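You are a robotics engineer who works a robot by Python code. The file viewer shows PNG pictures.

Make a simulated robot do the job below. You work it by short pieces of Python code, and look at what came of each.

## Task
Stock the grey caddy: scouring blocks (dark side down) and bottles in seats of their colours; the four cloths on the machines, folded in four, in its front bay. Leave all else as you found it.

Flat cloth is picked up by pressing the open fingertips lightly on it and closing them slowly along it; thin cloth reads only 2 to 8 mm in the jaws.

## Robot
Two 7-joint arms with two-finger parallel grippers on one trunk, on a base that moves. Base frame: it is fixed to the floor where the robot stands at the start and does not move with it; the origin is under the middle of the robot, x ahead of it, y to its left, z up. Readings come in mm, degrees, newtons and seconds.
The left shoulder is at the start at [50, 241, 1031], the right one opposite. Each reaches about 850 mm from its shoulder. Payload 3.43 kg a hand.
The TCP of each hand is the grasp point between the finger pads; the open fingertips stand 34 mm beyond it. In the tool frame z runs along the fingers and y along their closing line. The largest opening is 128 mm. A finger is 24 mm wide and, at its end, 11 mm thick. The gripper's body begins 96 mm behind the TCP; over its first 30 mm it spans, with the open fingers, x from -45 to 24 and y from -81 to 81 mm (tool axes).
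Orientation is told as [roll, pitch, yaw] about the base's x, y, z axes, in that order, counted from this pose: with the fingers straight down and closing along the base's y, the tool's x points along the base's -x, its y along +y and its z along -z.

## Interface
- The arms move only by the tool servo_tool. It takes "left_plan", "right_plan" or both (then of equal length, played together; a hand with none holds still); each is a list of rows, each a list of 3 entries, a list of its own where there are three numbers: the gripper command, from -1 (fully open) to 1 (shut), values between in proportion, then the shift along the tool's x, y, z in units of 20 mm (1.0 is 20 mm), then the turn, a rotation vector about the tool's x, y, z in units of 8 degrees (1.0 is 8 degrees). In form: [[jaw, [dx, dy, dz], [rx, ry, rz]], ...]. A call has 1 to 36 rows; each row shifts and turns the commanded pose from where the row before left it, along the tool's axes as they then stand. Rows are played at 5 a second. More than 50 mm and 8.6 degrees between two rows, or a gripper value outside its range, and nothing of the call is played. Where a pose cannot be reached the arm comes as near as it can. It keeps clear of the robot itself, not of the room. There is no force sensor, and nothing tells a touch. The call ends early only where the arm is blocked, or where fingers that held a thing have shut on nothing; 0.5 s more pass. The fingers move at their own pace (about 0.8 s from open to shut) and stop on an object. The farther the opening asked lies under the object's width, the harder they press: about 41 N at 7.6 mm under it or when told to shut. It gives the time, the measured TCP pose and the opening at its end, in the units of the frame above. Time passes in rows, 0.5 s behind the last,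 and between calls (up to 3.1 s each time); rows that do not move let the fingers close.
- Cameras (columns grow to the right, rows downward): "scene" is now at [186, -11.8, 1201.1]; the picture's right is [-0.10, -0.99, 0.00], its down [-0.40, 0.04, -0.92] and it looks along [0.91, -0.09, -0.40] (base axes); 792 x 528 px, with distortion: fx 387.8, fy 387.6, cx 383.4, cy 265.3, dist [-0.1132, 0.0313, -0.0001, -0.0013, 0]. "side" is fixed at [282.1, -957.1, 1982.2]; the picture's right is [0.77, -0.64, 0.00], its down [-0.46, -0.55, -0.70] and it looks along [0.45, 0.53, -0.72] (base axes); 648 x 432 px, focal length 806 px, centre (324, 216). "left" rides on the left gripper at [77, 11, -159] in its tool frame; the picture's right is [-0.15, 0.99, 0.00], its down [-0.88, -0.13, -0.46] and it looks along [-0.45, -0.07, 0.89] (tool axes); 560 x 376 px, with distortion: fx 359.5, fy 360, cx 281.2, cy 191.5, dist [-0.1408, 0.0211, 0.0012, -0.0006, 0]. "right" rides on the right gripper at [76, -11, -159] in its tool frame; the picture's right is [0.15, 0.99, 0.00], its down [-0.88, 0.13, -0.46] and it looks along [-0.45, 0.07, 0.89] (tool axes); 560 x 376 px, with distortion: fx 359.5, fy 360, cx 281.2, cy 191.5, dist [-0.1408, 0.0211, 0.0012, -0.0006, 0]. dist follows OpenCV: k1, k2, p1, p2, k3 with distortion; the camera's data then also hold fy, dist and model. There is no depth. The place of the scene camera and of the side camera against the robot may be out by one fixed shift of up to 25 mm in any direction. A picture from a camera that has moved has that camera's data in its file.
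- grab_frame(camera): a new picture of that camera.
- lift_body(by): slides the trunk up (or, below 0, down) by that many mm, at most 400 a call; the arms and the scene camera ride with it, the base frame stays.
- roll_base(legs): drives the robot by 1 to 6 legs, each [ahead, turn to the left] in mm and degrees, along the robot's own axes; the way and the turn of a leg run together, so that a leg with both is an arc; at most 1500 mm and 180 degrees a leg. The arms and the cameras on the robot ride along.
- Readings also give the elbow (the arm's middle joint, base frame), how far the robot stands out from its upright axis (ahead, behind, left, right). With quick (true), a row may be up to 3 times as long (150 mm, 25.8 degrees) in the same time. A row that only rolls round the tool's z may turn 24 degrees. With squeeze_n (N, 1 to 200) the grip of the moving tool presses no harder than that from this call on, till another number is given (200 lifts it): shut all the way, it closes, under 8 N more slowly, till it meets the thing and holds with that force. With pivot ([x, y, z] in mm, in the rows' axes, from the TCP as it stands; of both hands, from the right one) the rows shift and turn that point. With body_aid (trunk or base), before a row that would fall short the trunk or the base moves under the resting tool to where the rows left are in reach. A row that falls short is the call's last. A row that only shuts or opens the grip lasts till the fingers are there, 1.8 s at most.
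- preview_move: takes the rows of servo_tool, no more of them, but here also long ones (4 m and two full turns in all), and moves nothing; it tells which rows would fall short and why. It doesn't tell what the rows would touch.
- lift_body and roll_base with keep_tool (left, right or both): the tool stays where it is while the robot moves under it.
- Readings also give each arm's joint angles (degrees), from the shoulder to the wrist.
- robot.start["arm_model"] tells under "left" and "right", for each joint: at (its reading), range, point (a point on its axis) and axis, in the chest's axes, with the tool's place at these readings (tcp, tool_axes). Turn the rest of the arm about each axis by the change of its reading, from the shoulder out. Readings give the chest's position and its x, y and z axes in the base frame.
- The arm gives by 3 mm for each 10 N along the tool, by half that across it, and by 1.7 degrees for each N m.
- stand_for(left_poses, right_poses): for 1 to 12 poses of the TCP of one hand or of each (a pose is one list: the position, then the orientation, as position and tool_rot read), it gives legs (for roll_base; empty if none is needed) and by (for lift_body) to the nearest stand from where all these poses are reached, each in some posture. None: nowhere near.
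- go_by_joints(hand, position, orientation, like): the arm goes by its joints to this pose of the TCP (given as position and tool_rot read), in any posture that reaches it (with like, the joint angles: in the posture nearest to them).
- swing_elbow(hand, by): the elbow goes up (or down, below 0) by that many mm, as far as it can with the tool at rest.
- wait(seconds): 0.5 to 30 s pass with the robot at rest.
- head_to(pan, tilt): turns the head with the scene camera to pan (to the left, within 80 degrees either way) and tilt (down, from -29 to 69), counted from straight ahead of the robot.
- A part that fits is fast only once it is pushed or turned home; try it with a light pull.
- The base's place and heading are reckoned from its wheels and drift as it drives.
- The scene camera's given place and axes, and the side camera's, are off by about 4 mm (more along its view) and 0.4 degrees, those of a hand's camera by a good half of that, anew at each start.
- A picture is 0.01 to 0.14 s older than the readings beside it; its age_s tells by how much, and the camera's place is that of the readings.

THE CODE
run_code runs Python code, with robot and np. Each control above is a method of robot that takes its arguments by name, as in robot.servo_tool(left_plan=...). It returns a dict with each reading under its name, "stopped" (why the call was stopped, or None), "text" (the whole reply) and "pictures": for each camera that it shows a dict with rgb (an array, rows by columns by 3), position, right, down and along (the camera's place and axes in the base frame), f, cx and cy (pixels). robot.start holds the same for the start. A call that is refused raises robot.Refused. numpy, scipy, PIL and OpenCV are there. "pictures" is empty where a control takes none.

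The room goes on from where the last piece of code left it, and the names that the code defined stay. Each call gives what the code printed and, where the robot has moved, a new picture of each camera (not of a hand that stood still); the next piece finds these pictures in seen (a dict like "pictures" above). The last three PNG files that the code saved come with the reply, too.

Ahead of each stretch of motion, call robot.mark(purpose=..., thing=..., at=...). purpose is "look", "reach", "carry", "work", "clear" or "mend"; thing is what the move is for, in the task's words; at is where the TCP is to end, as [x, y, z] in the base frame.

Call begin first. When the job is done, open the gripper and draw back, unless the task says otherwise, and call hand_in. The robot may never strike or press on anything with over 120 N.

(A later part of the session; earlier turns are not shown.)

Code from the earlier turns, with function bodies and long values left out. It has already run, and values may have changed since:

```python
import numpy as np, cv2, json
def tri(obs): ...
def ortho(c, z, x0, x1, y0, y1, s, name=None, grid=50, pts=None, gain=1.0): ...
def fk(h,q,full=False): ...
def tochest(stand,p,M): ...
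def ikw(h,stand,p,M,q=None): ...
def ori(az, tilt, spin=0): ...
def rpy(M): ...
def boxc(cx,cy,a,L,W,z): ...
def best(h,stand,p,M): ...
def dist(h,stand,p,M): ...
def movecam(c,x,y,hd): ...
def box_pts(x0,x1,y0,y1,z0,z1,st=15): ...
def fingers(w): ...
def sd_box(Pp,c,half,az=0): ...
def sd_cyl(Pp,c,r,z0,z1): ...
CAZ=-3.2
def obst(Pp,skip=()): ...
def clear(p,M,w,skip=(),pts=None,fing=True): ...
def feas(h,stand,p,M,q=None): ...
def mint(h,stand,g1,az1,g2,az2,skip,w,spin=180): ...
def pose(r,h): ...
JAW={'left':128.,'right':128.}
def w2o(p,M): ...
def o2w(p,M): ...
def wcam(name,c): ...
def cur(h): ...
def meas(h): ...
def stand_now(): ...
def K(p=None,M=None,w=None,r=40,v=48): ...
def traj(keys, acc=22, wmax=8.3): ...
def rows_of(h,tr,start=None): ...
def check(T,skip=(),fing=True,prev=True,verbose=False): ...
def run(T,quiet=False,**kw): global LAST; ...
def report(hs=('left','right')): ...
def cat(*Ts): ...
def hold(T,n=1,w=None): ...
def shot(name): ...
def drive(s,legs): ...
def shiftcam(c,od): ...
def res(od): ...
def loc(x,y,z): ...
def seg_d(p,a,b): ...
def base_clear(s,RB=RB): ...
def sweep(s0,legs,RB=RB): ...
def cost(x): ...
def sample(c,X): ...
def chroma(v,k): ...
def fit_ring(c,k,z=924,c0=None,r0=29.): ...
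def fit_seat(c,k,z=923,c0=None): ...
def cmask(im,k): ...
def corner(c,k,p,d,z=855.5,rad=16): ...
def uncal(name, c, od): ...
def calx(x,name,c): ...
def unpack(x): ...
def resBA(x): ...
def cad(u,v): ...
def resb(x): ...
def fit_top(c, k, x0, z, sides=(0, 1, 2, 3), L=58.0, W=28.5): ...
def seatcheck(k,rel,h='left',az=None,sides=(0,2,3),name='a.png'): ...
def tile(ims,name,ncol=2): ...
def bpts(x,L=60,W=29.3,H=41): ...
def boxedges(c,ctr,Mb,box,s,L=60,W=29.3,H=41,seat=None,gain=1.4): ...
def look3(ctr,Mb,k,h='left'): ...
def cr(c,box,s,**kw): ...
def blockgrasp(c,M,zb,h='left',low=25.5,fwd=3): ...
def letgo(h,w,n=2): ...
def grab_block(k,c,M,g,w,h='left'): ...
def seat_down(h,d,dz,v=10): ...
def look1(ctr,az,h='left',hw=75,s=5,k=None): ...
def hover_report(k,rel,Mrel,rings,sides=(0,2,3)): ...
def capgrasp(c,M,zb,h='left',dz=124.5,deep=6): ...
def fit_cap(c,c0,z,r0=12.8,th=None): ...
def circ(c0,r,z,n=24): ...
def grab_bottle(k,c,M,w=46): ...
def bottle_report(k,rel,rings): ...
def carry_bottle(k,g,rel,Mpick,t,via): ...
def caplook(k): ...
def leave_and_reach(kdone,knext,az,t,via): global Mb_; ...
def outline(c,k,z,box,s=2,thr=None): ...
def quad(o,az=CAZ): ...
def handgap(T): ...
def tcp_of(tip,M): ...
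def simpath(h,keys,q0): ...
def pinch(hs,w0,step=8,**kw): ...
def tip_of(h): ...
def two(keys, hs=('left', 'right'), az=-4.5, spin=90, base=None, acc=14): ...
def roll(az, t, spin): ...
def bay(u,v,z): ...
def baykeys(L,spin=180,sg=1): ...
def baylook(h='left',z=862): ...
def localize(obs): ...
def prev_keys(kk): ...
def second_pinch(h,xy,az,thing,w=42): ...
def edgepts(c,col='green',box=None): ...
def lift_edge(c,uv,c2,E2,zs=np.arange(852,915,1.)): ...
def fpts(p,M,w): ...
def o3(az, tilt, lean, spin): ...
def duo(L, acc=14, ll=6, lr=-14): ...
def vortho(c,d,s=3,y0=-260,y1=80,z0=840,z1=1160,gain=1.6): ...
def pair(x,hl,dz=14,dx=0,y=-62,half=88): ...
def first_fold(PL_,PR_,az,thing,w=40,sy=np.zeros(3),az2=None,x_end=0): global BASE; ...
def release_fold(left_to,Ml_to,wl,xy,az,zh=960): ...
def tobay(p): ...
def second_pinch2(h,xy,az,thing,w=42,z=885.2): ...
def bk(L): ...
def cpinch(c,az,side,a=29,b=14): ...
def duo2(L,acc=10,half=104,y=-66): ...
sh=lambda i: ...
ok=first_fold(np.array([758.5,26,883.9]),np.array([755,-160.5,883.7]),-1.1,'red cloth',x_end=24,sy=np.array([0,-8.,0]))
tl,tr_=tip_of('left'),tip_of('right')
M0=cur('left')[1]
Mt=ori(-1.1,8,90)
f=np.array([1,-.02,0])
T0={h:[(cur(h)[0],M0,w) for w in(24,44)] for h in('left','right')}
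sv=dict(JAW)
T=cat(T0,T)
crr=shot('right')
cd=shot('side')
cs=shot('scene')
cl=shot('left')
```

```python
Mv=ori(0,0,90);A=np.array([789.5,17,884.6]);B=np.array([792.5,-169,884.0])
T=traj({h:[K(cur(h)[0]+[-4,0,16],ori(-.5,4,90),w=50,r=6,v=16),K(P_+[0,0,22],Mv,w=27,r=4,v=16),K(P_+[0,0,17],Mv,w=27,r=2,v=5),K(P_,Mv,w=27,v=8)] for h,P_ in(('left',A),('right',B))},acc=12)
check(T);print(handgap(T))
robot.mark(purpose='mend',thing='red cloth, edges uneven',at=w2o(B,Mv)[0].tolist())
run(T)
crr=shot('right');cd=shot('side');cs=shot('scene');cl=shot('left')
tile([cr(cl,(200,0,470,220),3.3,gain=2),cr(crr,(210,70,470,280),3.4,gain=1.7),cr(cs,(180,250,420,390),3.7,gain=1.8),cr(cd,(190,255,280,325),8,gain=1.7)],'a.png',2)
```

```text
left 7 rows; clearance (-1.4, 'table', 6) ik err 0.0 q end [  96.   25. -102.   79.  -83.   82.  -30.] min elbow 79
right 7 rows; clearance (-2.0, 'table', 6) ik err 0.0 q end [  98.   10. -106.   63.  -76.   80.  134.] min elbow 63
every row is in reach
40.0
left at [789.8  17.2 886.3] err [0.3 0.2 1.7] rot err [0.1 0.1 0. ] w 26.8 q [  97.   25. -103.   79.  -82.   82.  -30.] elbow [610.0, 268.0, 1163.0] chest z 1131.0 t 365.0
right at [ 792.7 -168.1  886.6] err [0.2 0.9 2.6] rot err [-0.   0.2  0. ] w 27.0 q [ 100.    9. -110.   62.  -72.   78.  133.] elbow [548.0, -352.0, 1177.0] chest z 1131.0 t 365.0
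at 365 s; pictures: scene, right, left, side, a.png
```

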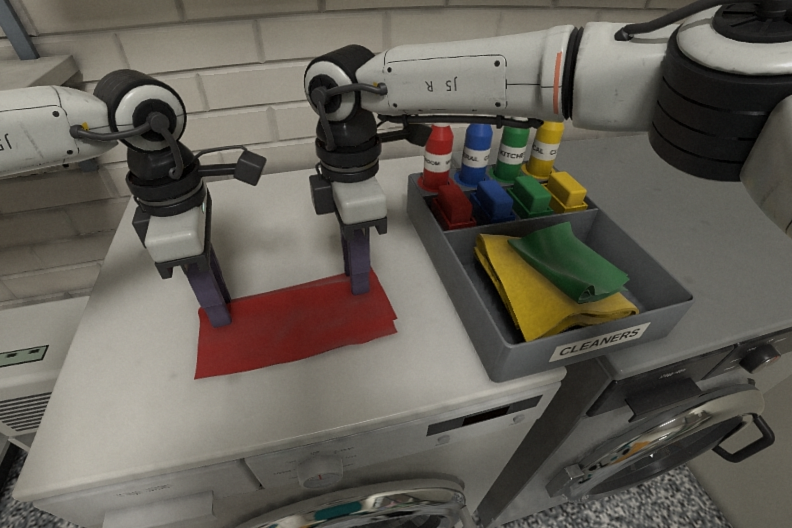

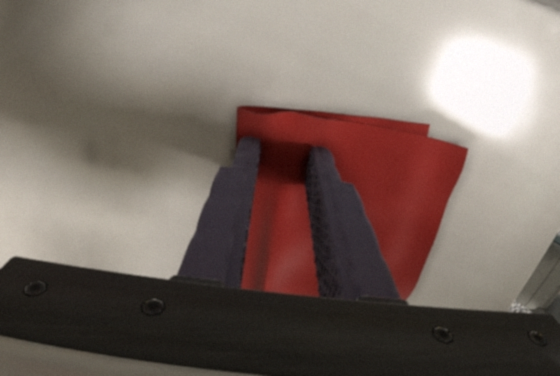

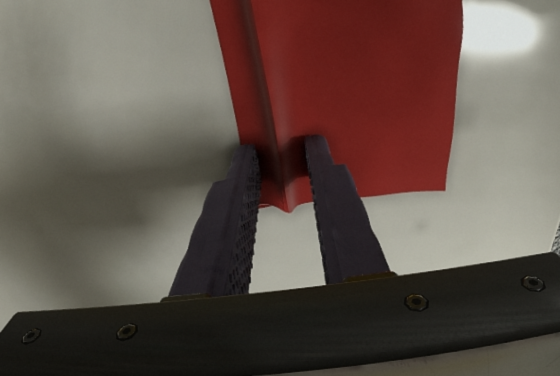

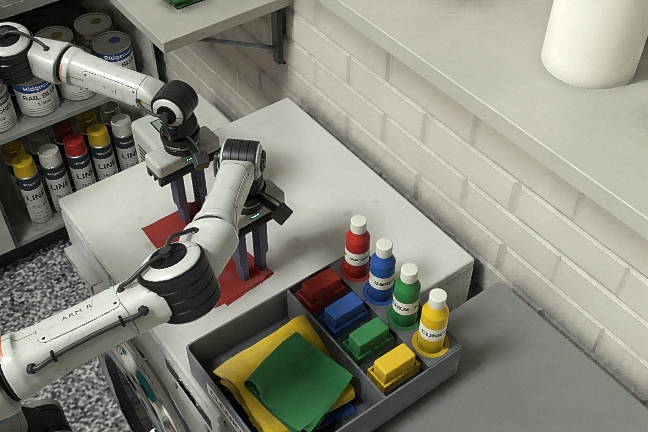

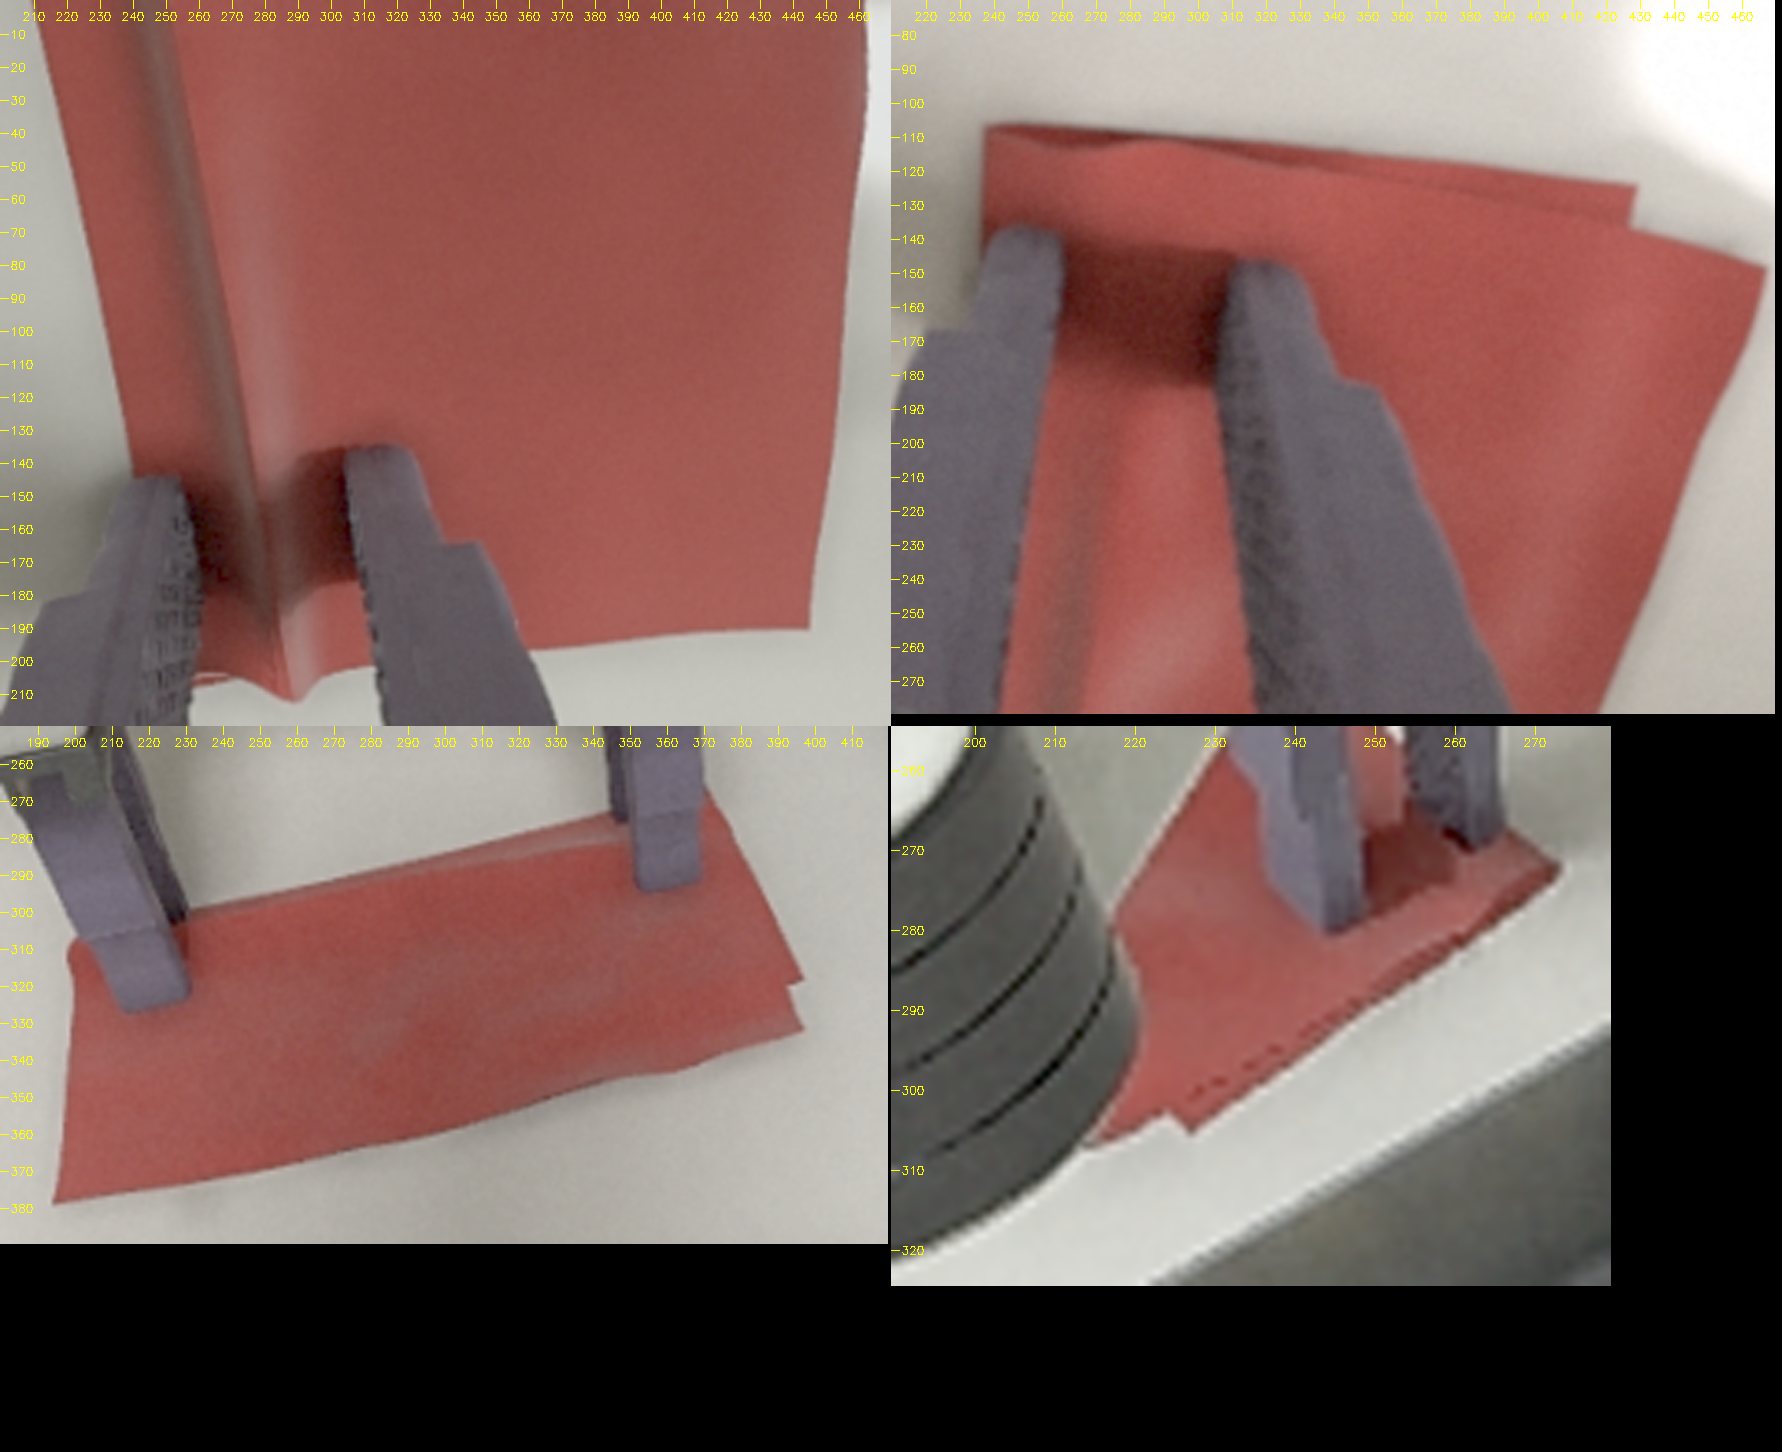

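```python
run({'right':[(B+[0,0,0],Mv,21),(B+[2,0,0],Mv,15),(B+[5,0,0],Mv,15),(B+[6,0,0],Mv,15)]})
M2=ori(0,0,180);P2=np.array([803,-73,884.2])
T=traj({'left':[K(A+[0,2,46],Mv,w=34,r=30,v=26),K([742,170,1030],ori(0,14,125),w=60,v=46)],'right':[K(B+[6,0,46],Mv,w=24,r=30),K(P2+[-4,0,40],M2,w=50)]},acc=16)
check(T);print(handgap(T))
robot.mark(purpose='reach',thing='red cloth, middle of the fold',at=w2o(P2,M2)[0].tolist())
if handgap(T)>18:run(T)
crr=shot('right');cd=shot('side');cs=shot('scene')
tile([ortho(c,856,660,850,-230,80,2.6,gain=1.6,pts=fpts(P2,M2,50)) for c in (cs,crr,cd)],'a.png',2)
```

```text
right at [ 798.3 -168.2  886.9] err [-0.2  0.8  2.9] rot err [-0.1  0.2  0. ] w 14.5 q [ 100.    8. -110.   60.  -72.   79.  132.] elbow [549.0, -347.0, 1175.0] chest z 1130.9 t 366.6
left 15 rows; clearance (10.3, 'table', 0) ik err 0.0 q end [116.  58. -98. 110. -84.  91.   4.] min elbow 79
right 15 rows; clearance (9.7, 'table', 0) ik err 0.0 q end [ 97.  -7. -98.  46. -79.  88.  45.] min elbow 46
every row is in reach
41.0
left at [ 742.4  170.7 1031.2] err [0.4 0.7 1.2] rot err [-0.3 -0.1 -0.1] w 59.8 q [ 118.   58. -100.  110.  -83.   90.    4.] elbow [505.0, 422.0, 1212.0] chest z 1130.5 t 370.1
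right at [799.7 -72.8 925.5] err [0.7 0.2 1.3] rot err [-0.3 -0.1  0.2] w 48.2 q [  98.   -7. -101.   46.  -76.   87.   44.] elbow [556.0, -265.0, 1171.0] chest z 1130.5 t 370.1
at 370 s; pictures: scene, right, left, side, a.png
```

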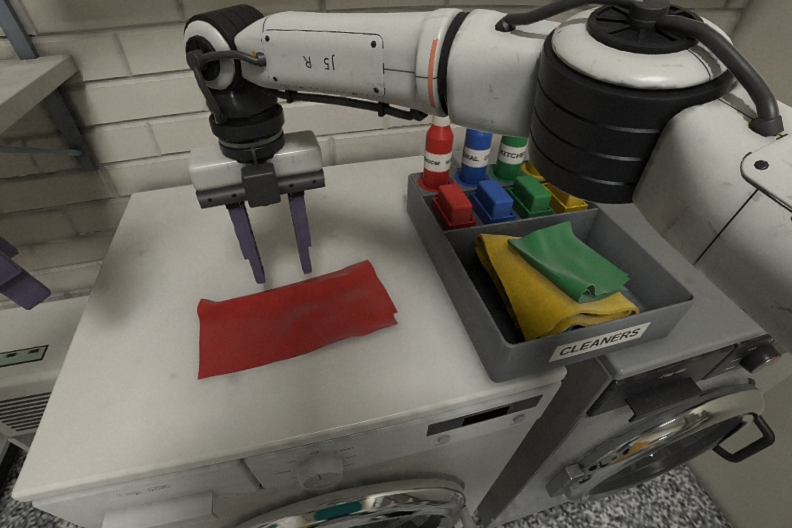

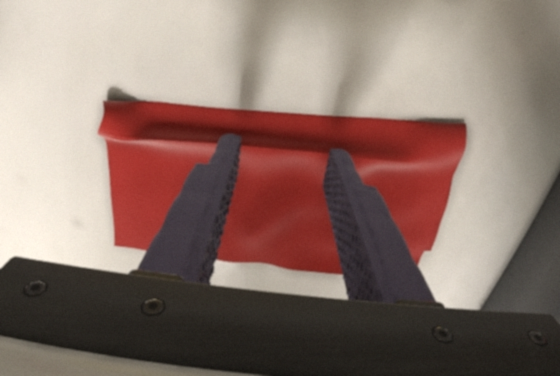

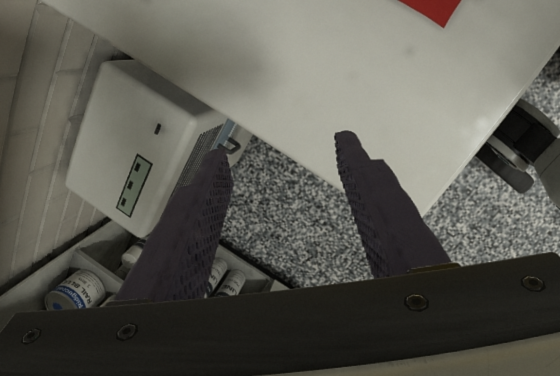

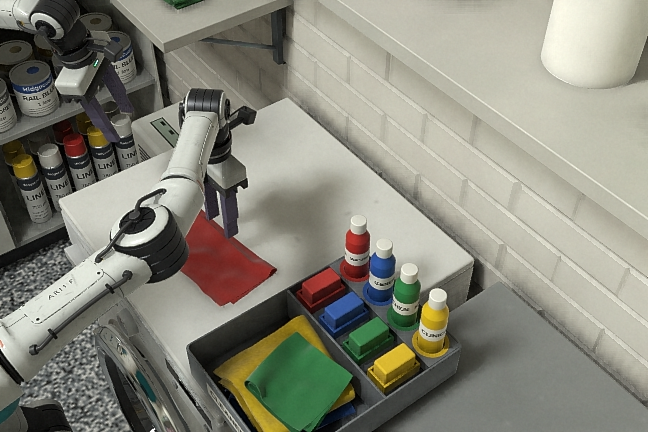

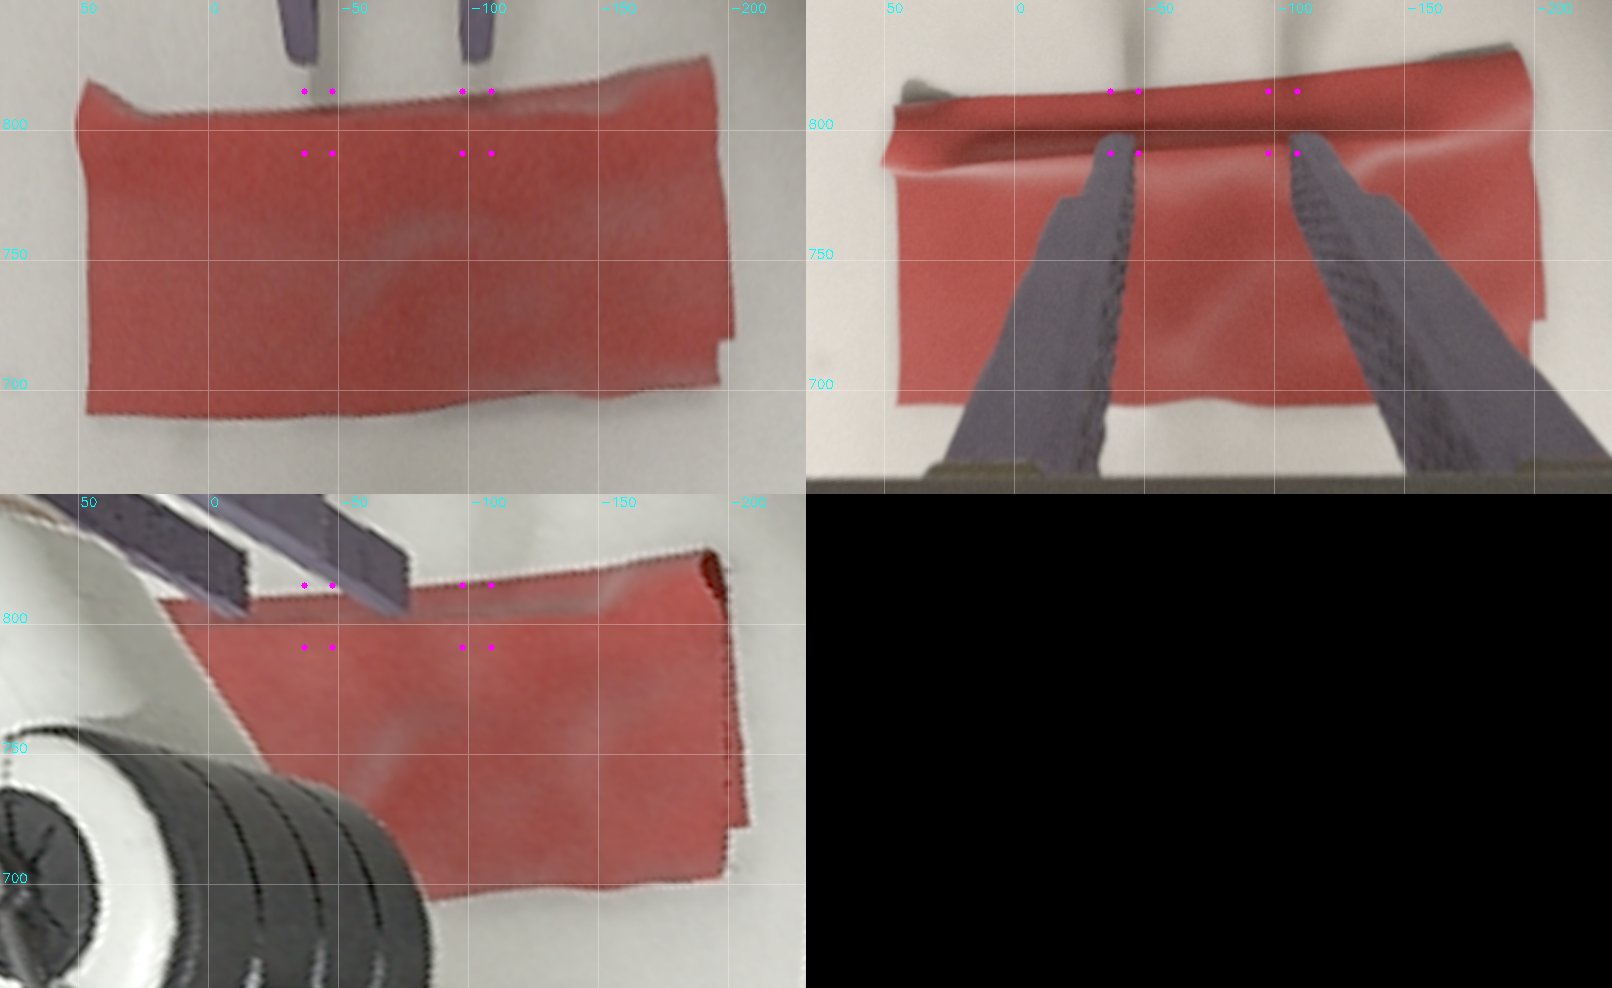

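```python
M2=ori(4,0,180);P2=np.array([805.5,-77.5,884.2])
T=traj({'right':[K(P2+[0,0,16],M2,w=50,r=8,v=20),K(P2,M2,w=50,v=8)]})
robot.mark(purpose='reach',thing='red cloth, middle of the fold',at=w2o(P2,M2)[0].tolist());run(T)
e=(meas('right')[0]-cur('right')[0])[2]
if 1.5<e<5:
    robot.mark(purpose='work',thing='red cloth, second fold',at=w2o(P2+[0,0,140],M2)[0].tolist())
    pinch(('right',),50,step=7,squeeze_n=35)
crr=shot('right');cd=shot('side');cs=shot('scene')
tile([cr(cs,(170,230,420,410),3.6,gain=1.7),cr(crr,(60,60,520,340),2,gain=1.5),cr(cd,(160,190,300,320),5,gain=1.6)],'a.png',2)
```

```text
right at [805.5 -76.4 886.3] err [-0.   1.1  2.1] rot err [-0.2 -0.  -0.1] w 48.2 q [  94.   -8. -103.   44.  -77.   84.   39.] elbow [558.0, -262.0, 1149.0] chest z 1130.6 t 371.2
right at [805.3 -76.5 886.2] err [-0.2  1.   2. ] rot err [-0.1 -0.2 -0.1] w 2.0 q [  94.   -8. -103.   44.  -78.   84.   40.] elbow [558.0, -264.0, 1150.0] chest z 1130.5 t 373.5
at 374 s; pictures: scene, right, side, a.png
```

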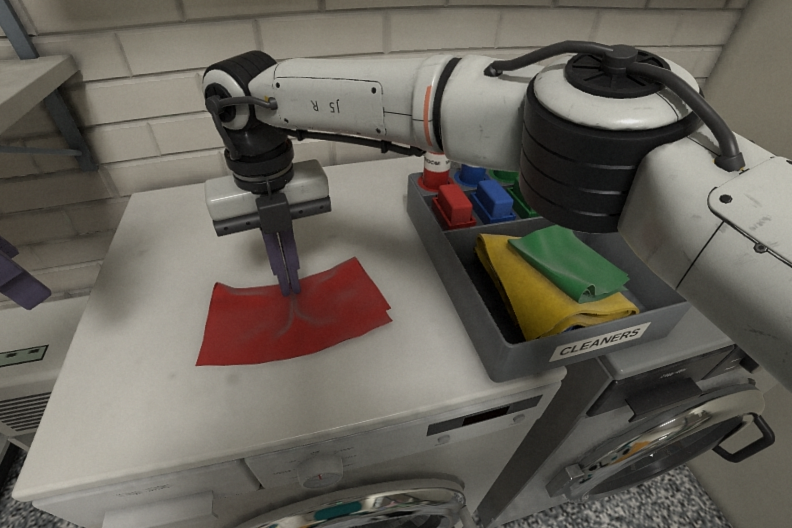

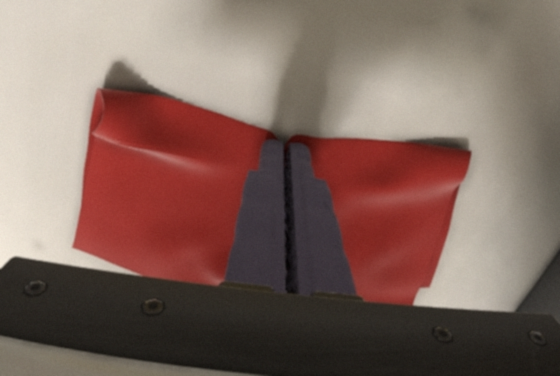

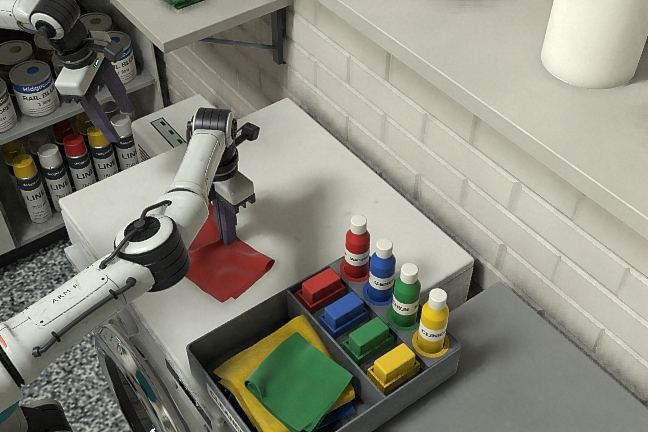

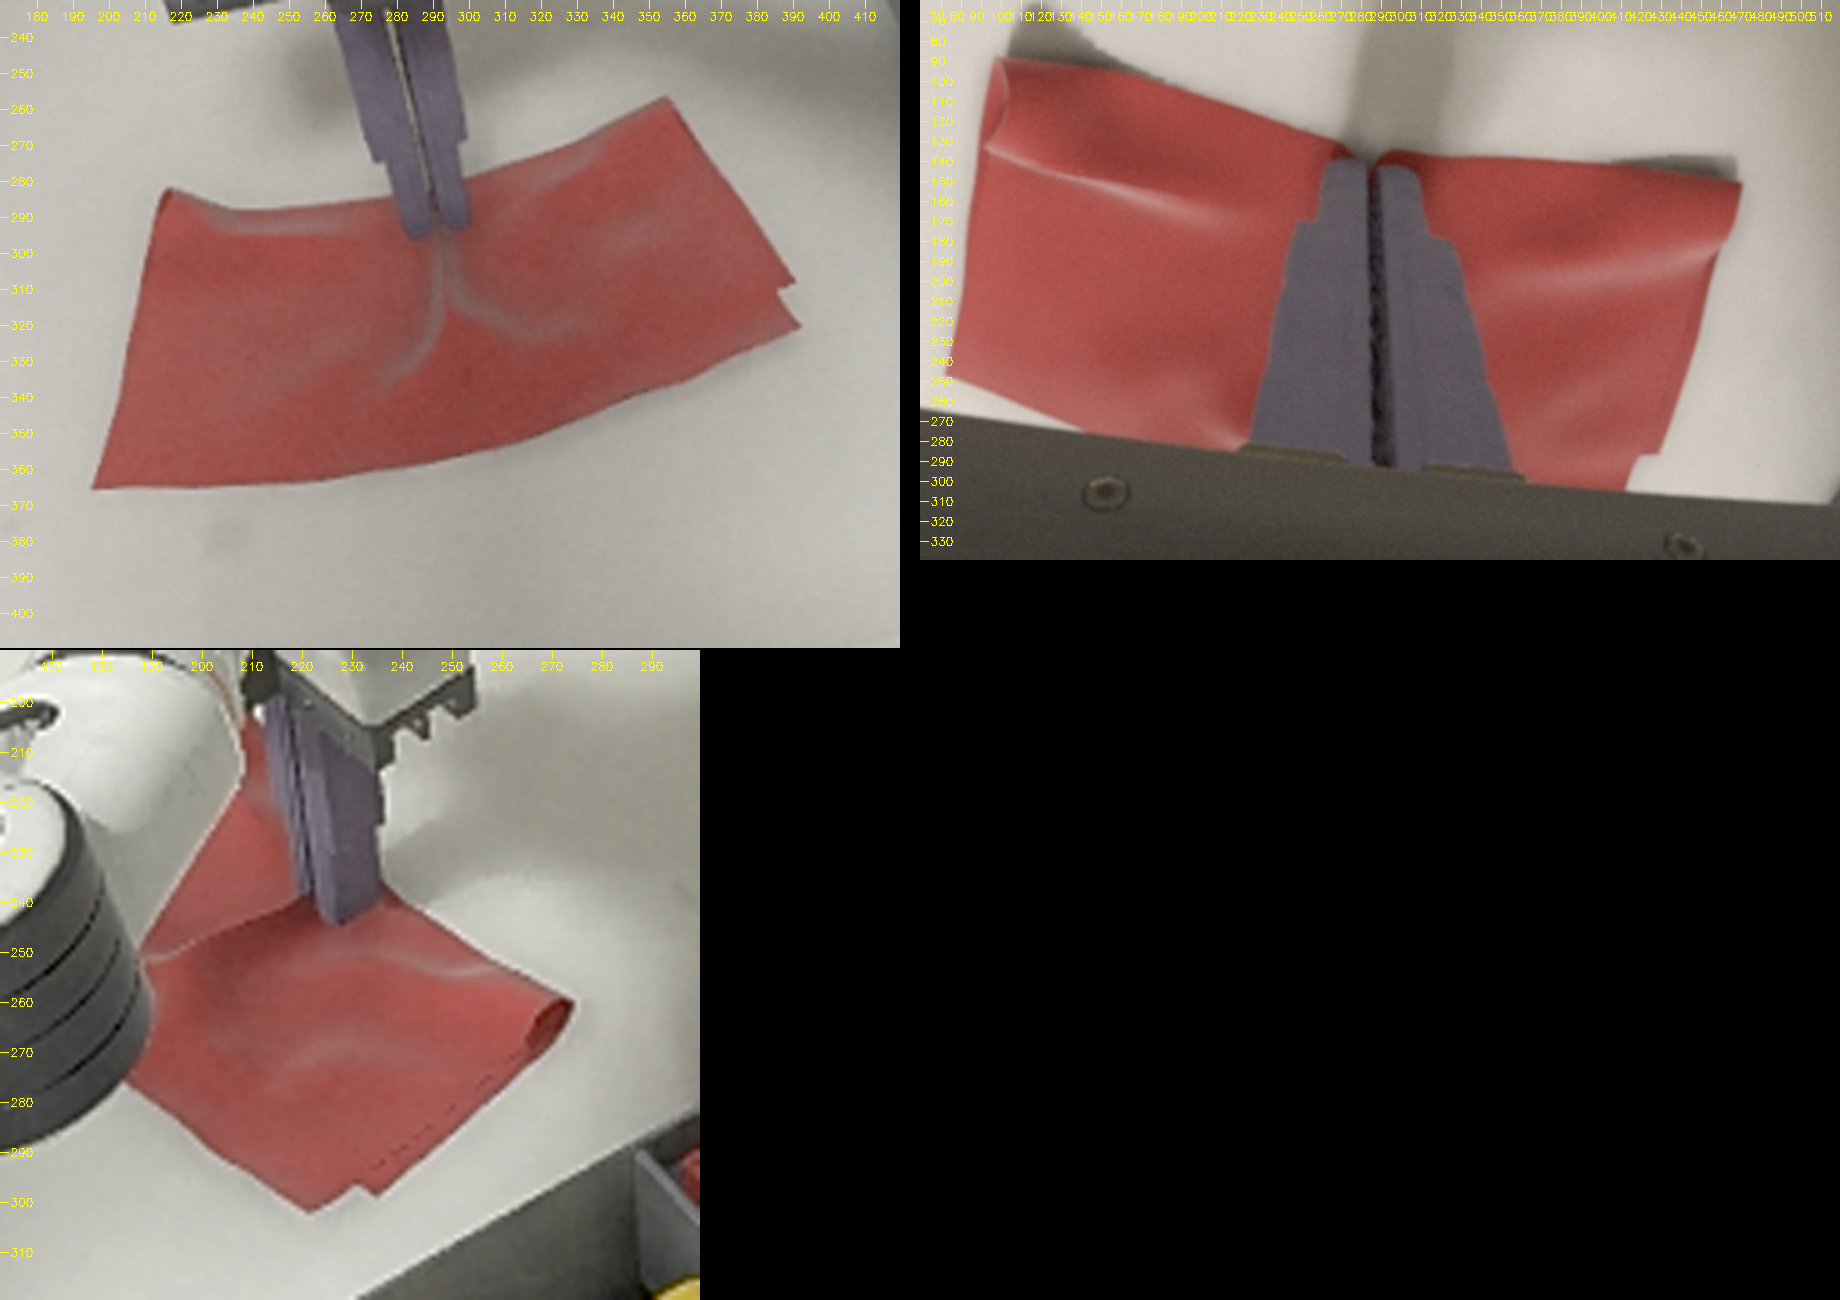

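```python
b=tip_of('right');Mq=ori(-2,26,180)
Ma=ori(3,2,180)
T=traj({'right':[K(tcp_of(b+[-4,0,70],Ma),Ma,r=40,v=20),K(tcp_of([752,-150,1024],Mq),Mq,v=22)]},acc=10)
check(T)
robot.mark(purpose='work',thing='red cloth, second fold',at=w2o(T['right'][-1][0],Mq)[0].tolist())
run(T)
```

```text
right 12 rows; clearance (6.1, 'table', 0) ik err 0.0 q end [118.  22. -98. 101. -89.  81.  74.] min elbow 45
every row is in reach
right at [ 737.5 -149.3 1056. ] err [0.4 0.1 1.4] rot err [0.1 0.1 0.2] w 2.0 q [ 120.   22. -100.  101.  -87.   79.   74.] elbow [491.0, -415.0, 1275.0] chest z 1130.8 t 376.3
at 376 s; pictures: scene, right, side
```

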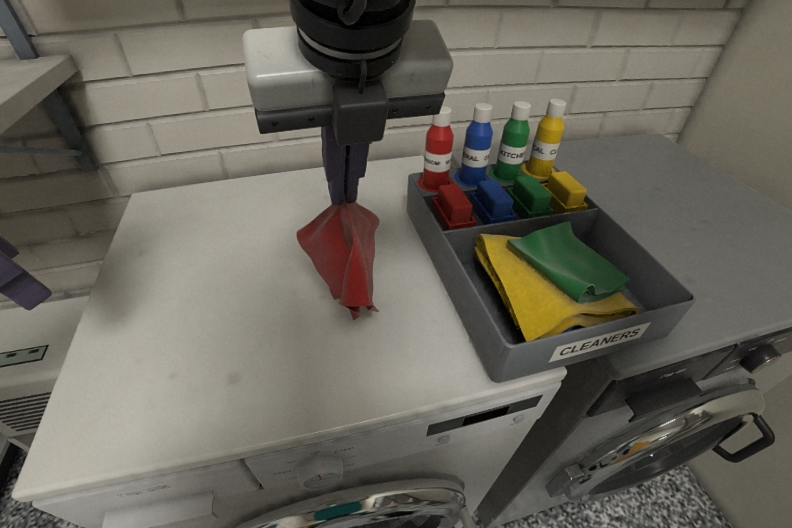

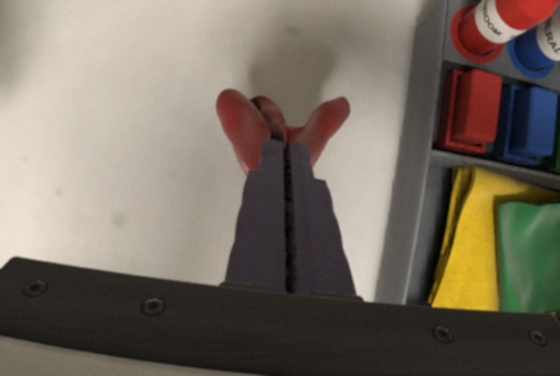

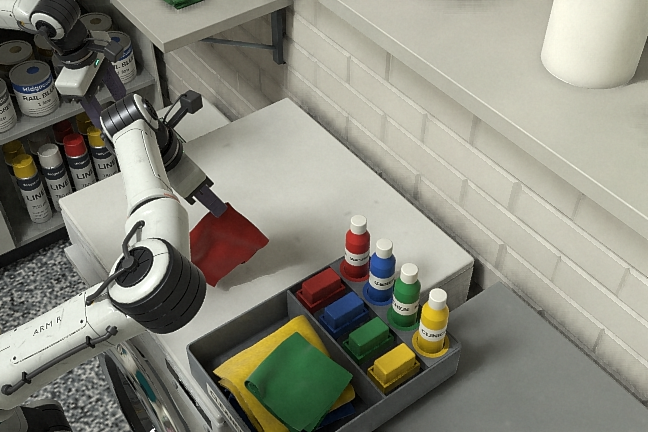

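```python
crr=shot('right');cd=shot('side');cs=shot('scene');cl=shot('left')
tile([cr(cs,(250,130,450,350),4.2,gain=1.9),cr(crr,(160,60,420,300),3.4,gain=1.7),cr(cd,(170,170,290,300),6,gain=1.6),cr(cl,(200,0,560,240),2.4,gain=1.9)],'a.png',2)
```

```text
at 378 s; pictures: a.png
```

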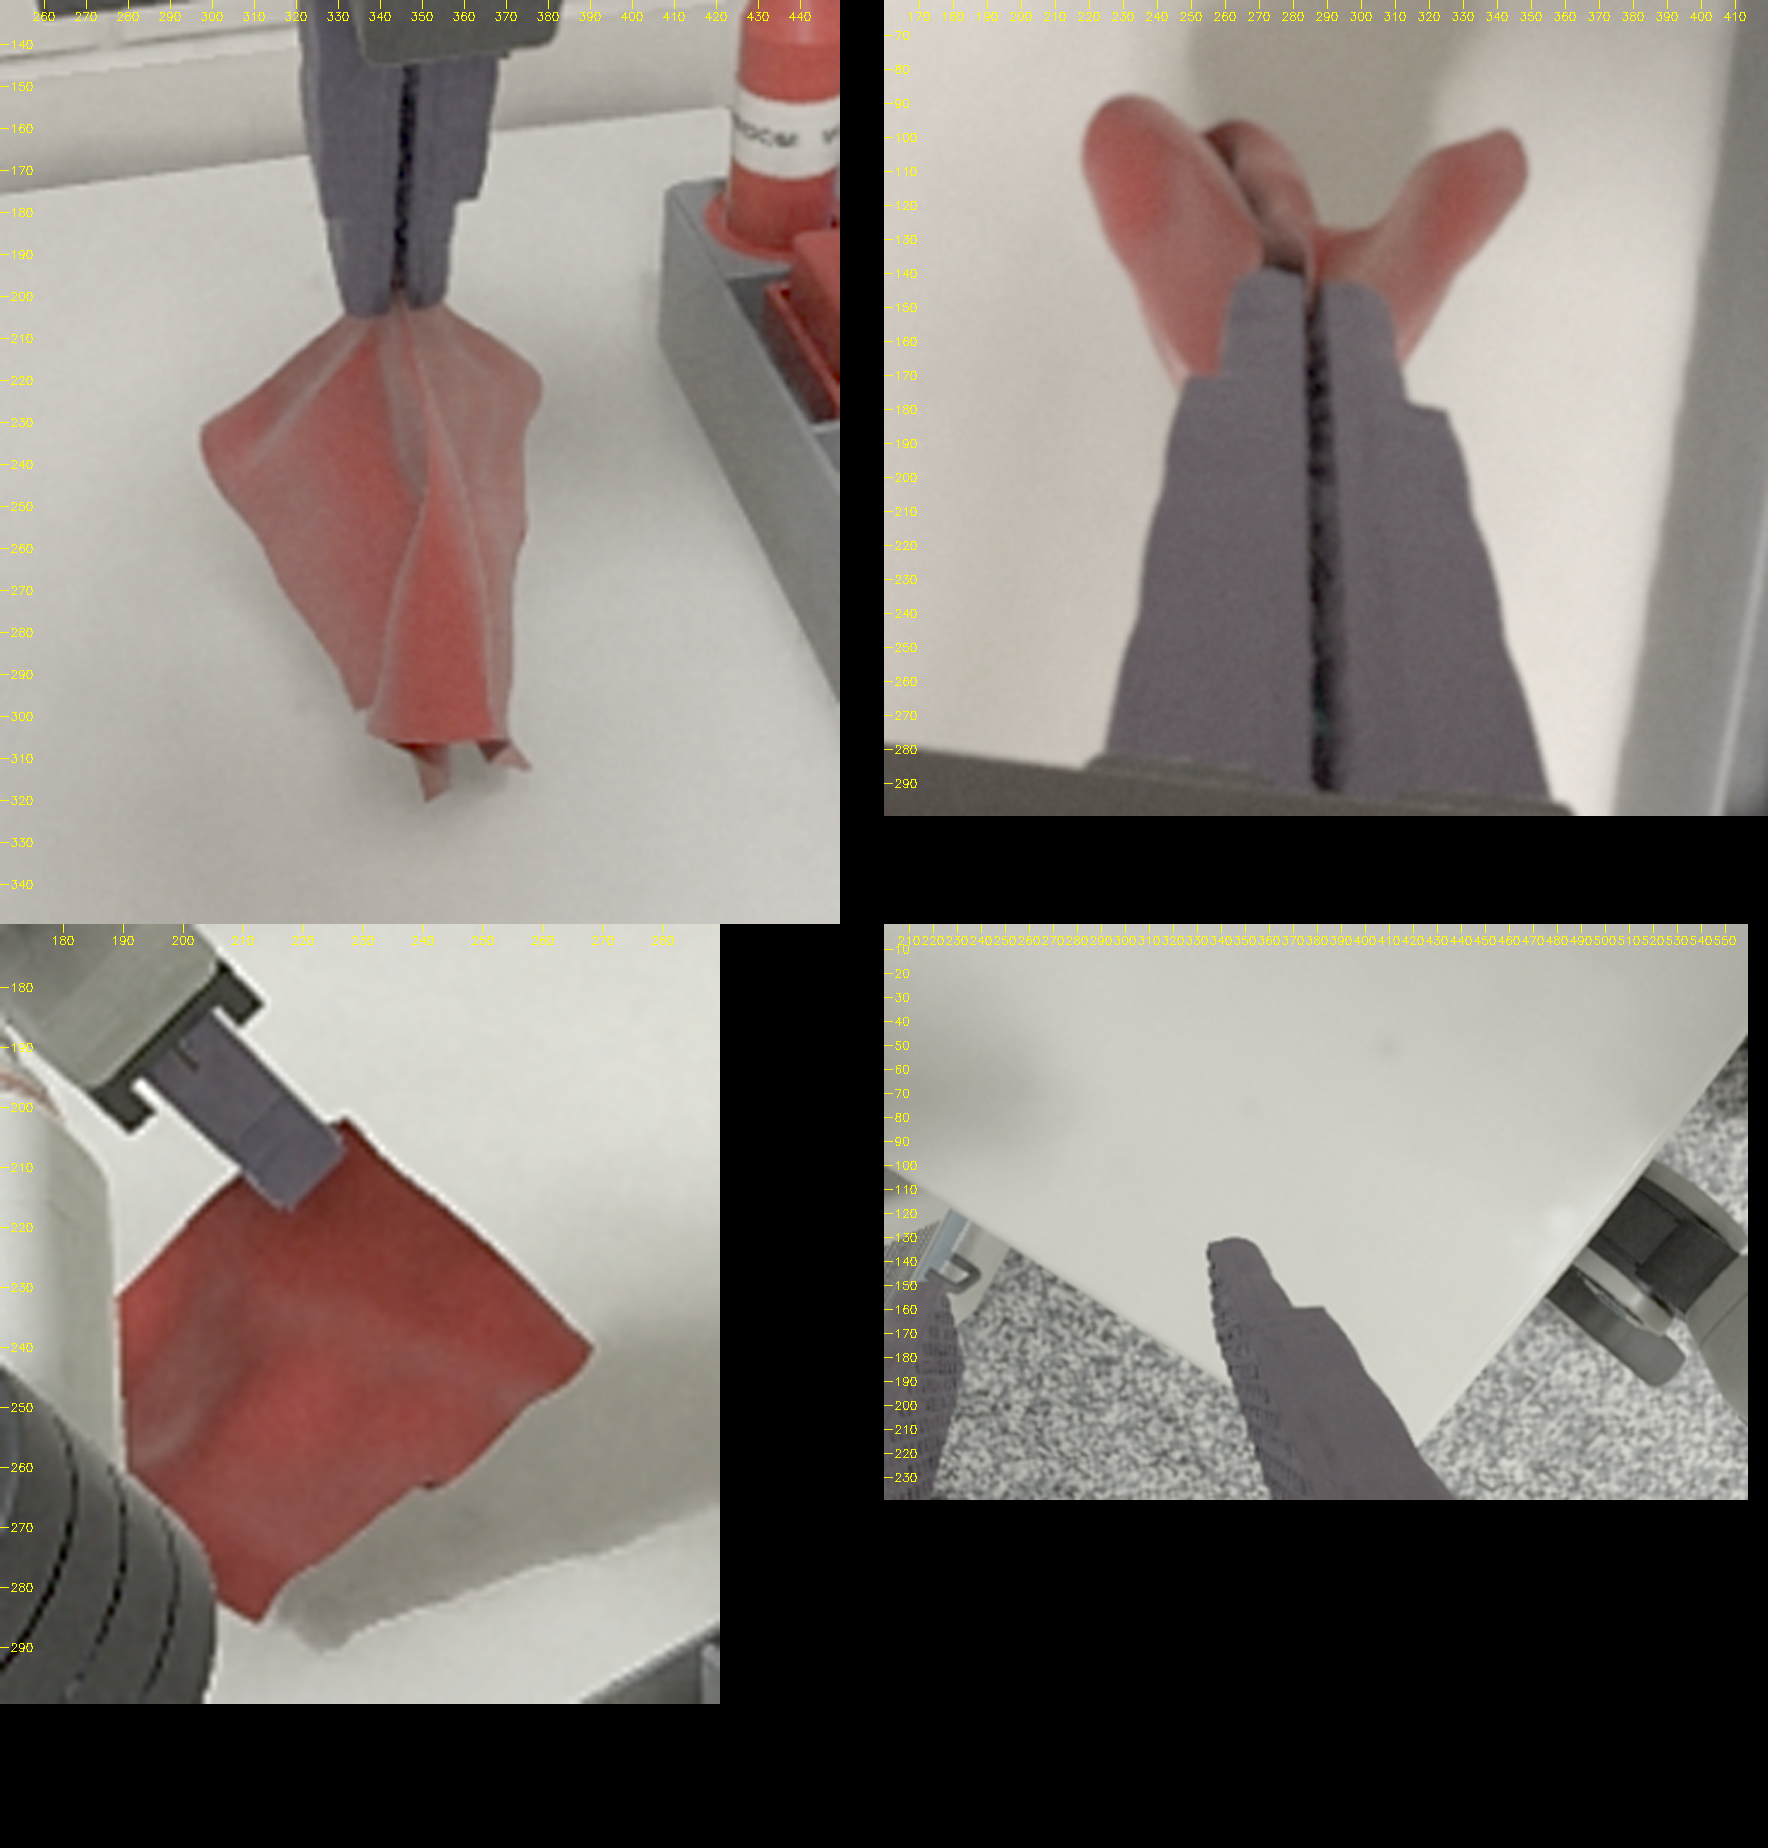

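```python
T=traj({'right':bk([(24,205,1018,35,0,30,22),(20,130,995,35,-6,40,22),(22,88,980,33,-12,30,20),(26,50,962,26,-17,20,16)])},acc=10)
check(T)
robot.mark(purpose='carry',thing='red cloth, to the front bay',at=w2o(tcp_of(bay(37,-94,926),ori(CAZ,0,180)),ori(CAZ,0,180))[0].tolist())
run(T)
crr=shot('right');cd=shot('side');cs=shot('scene')
tile([cr(cs,(410,190,620,360),4.4,gain=1.9),cr(crr,(80,40,440,300),2.6,gain=1.7),cr(cd,(180,250,380,432),4,gain=1.6)],'a.png',2)
```

```text
right 14 rows; clearance (58.8, 'caddyL', 9) ik err 0.0 q end [104.  72. -94. 115. -85.  66.  36.] min elbow 104
every row is in reach
right at [ 695.4 -366.7  992.1] err [-0.3  0.7  0.9] rot err [-0.2 -0.3 -0.2] w 2.0 q [ 116.   71. -108.  115.  -83.   62.   36.] elbow [319.0, -584.0, 1177.0] chest z 1130.5 t 380.8
at 381 s; pictures: scene, right, side, a.png
```

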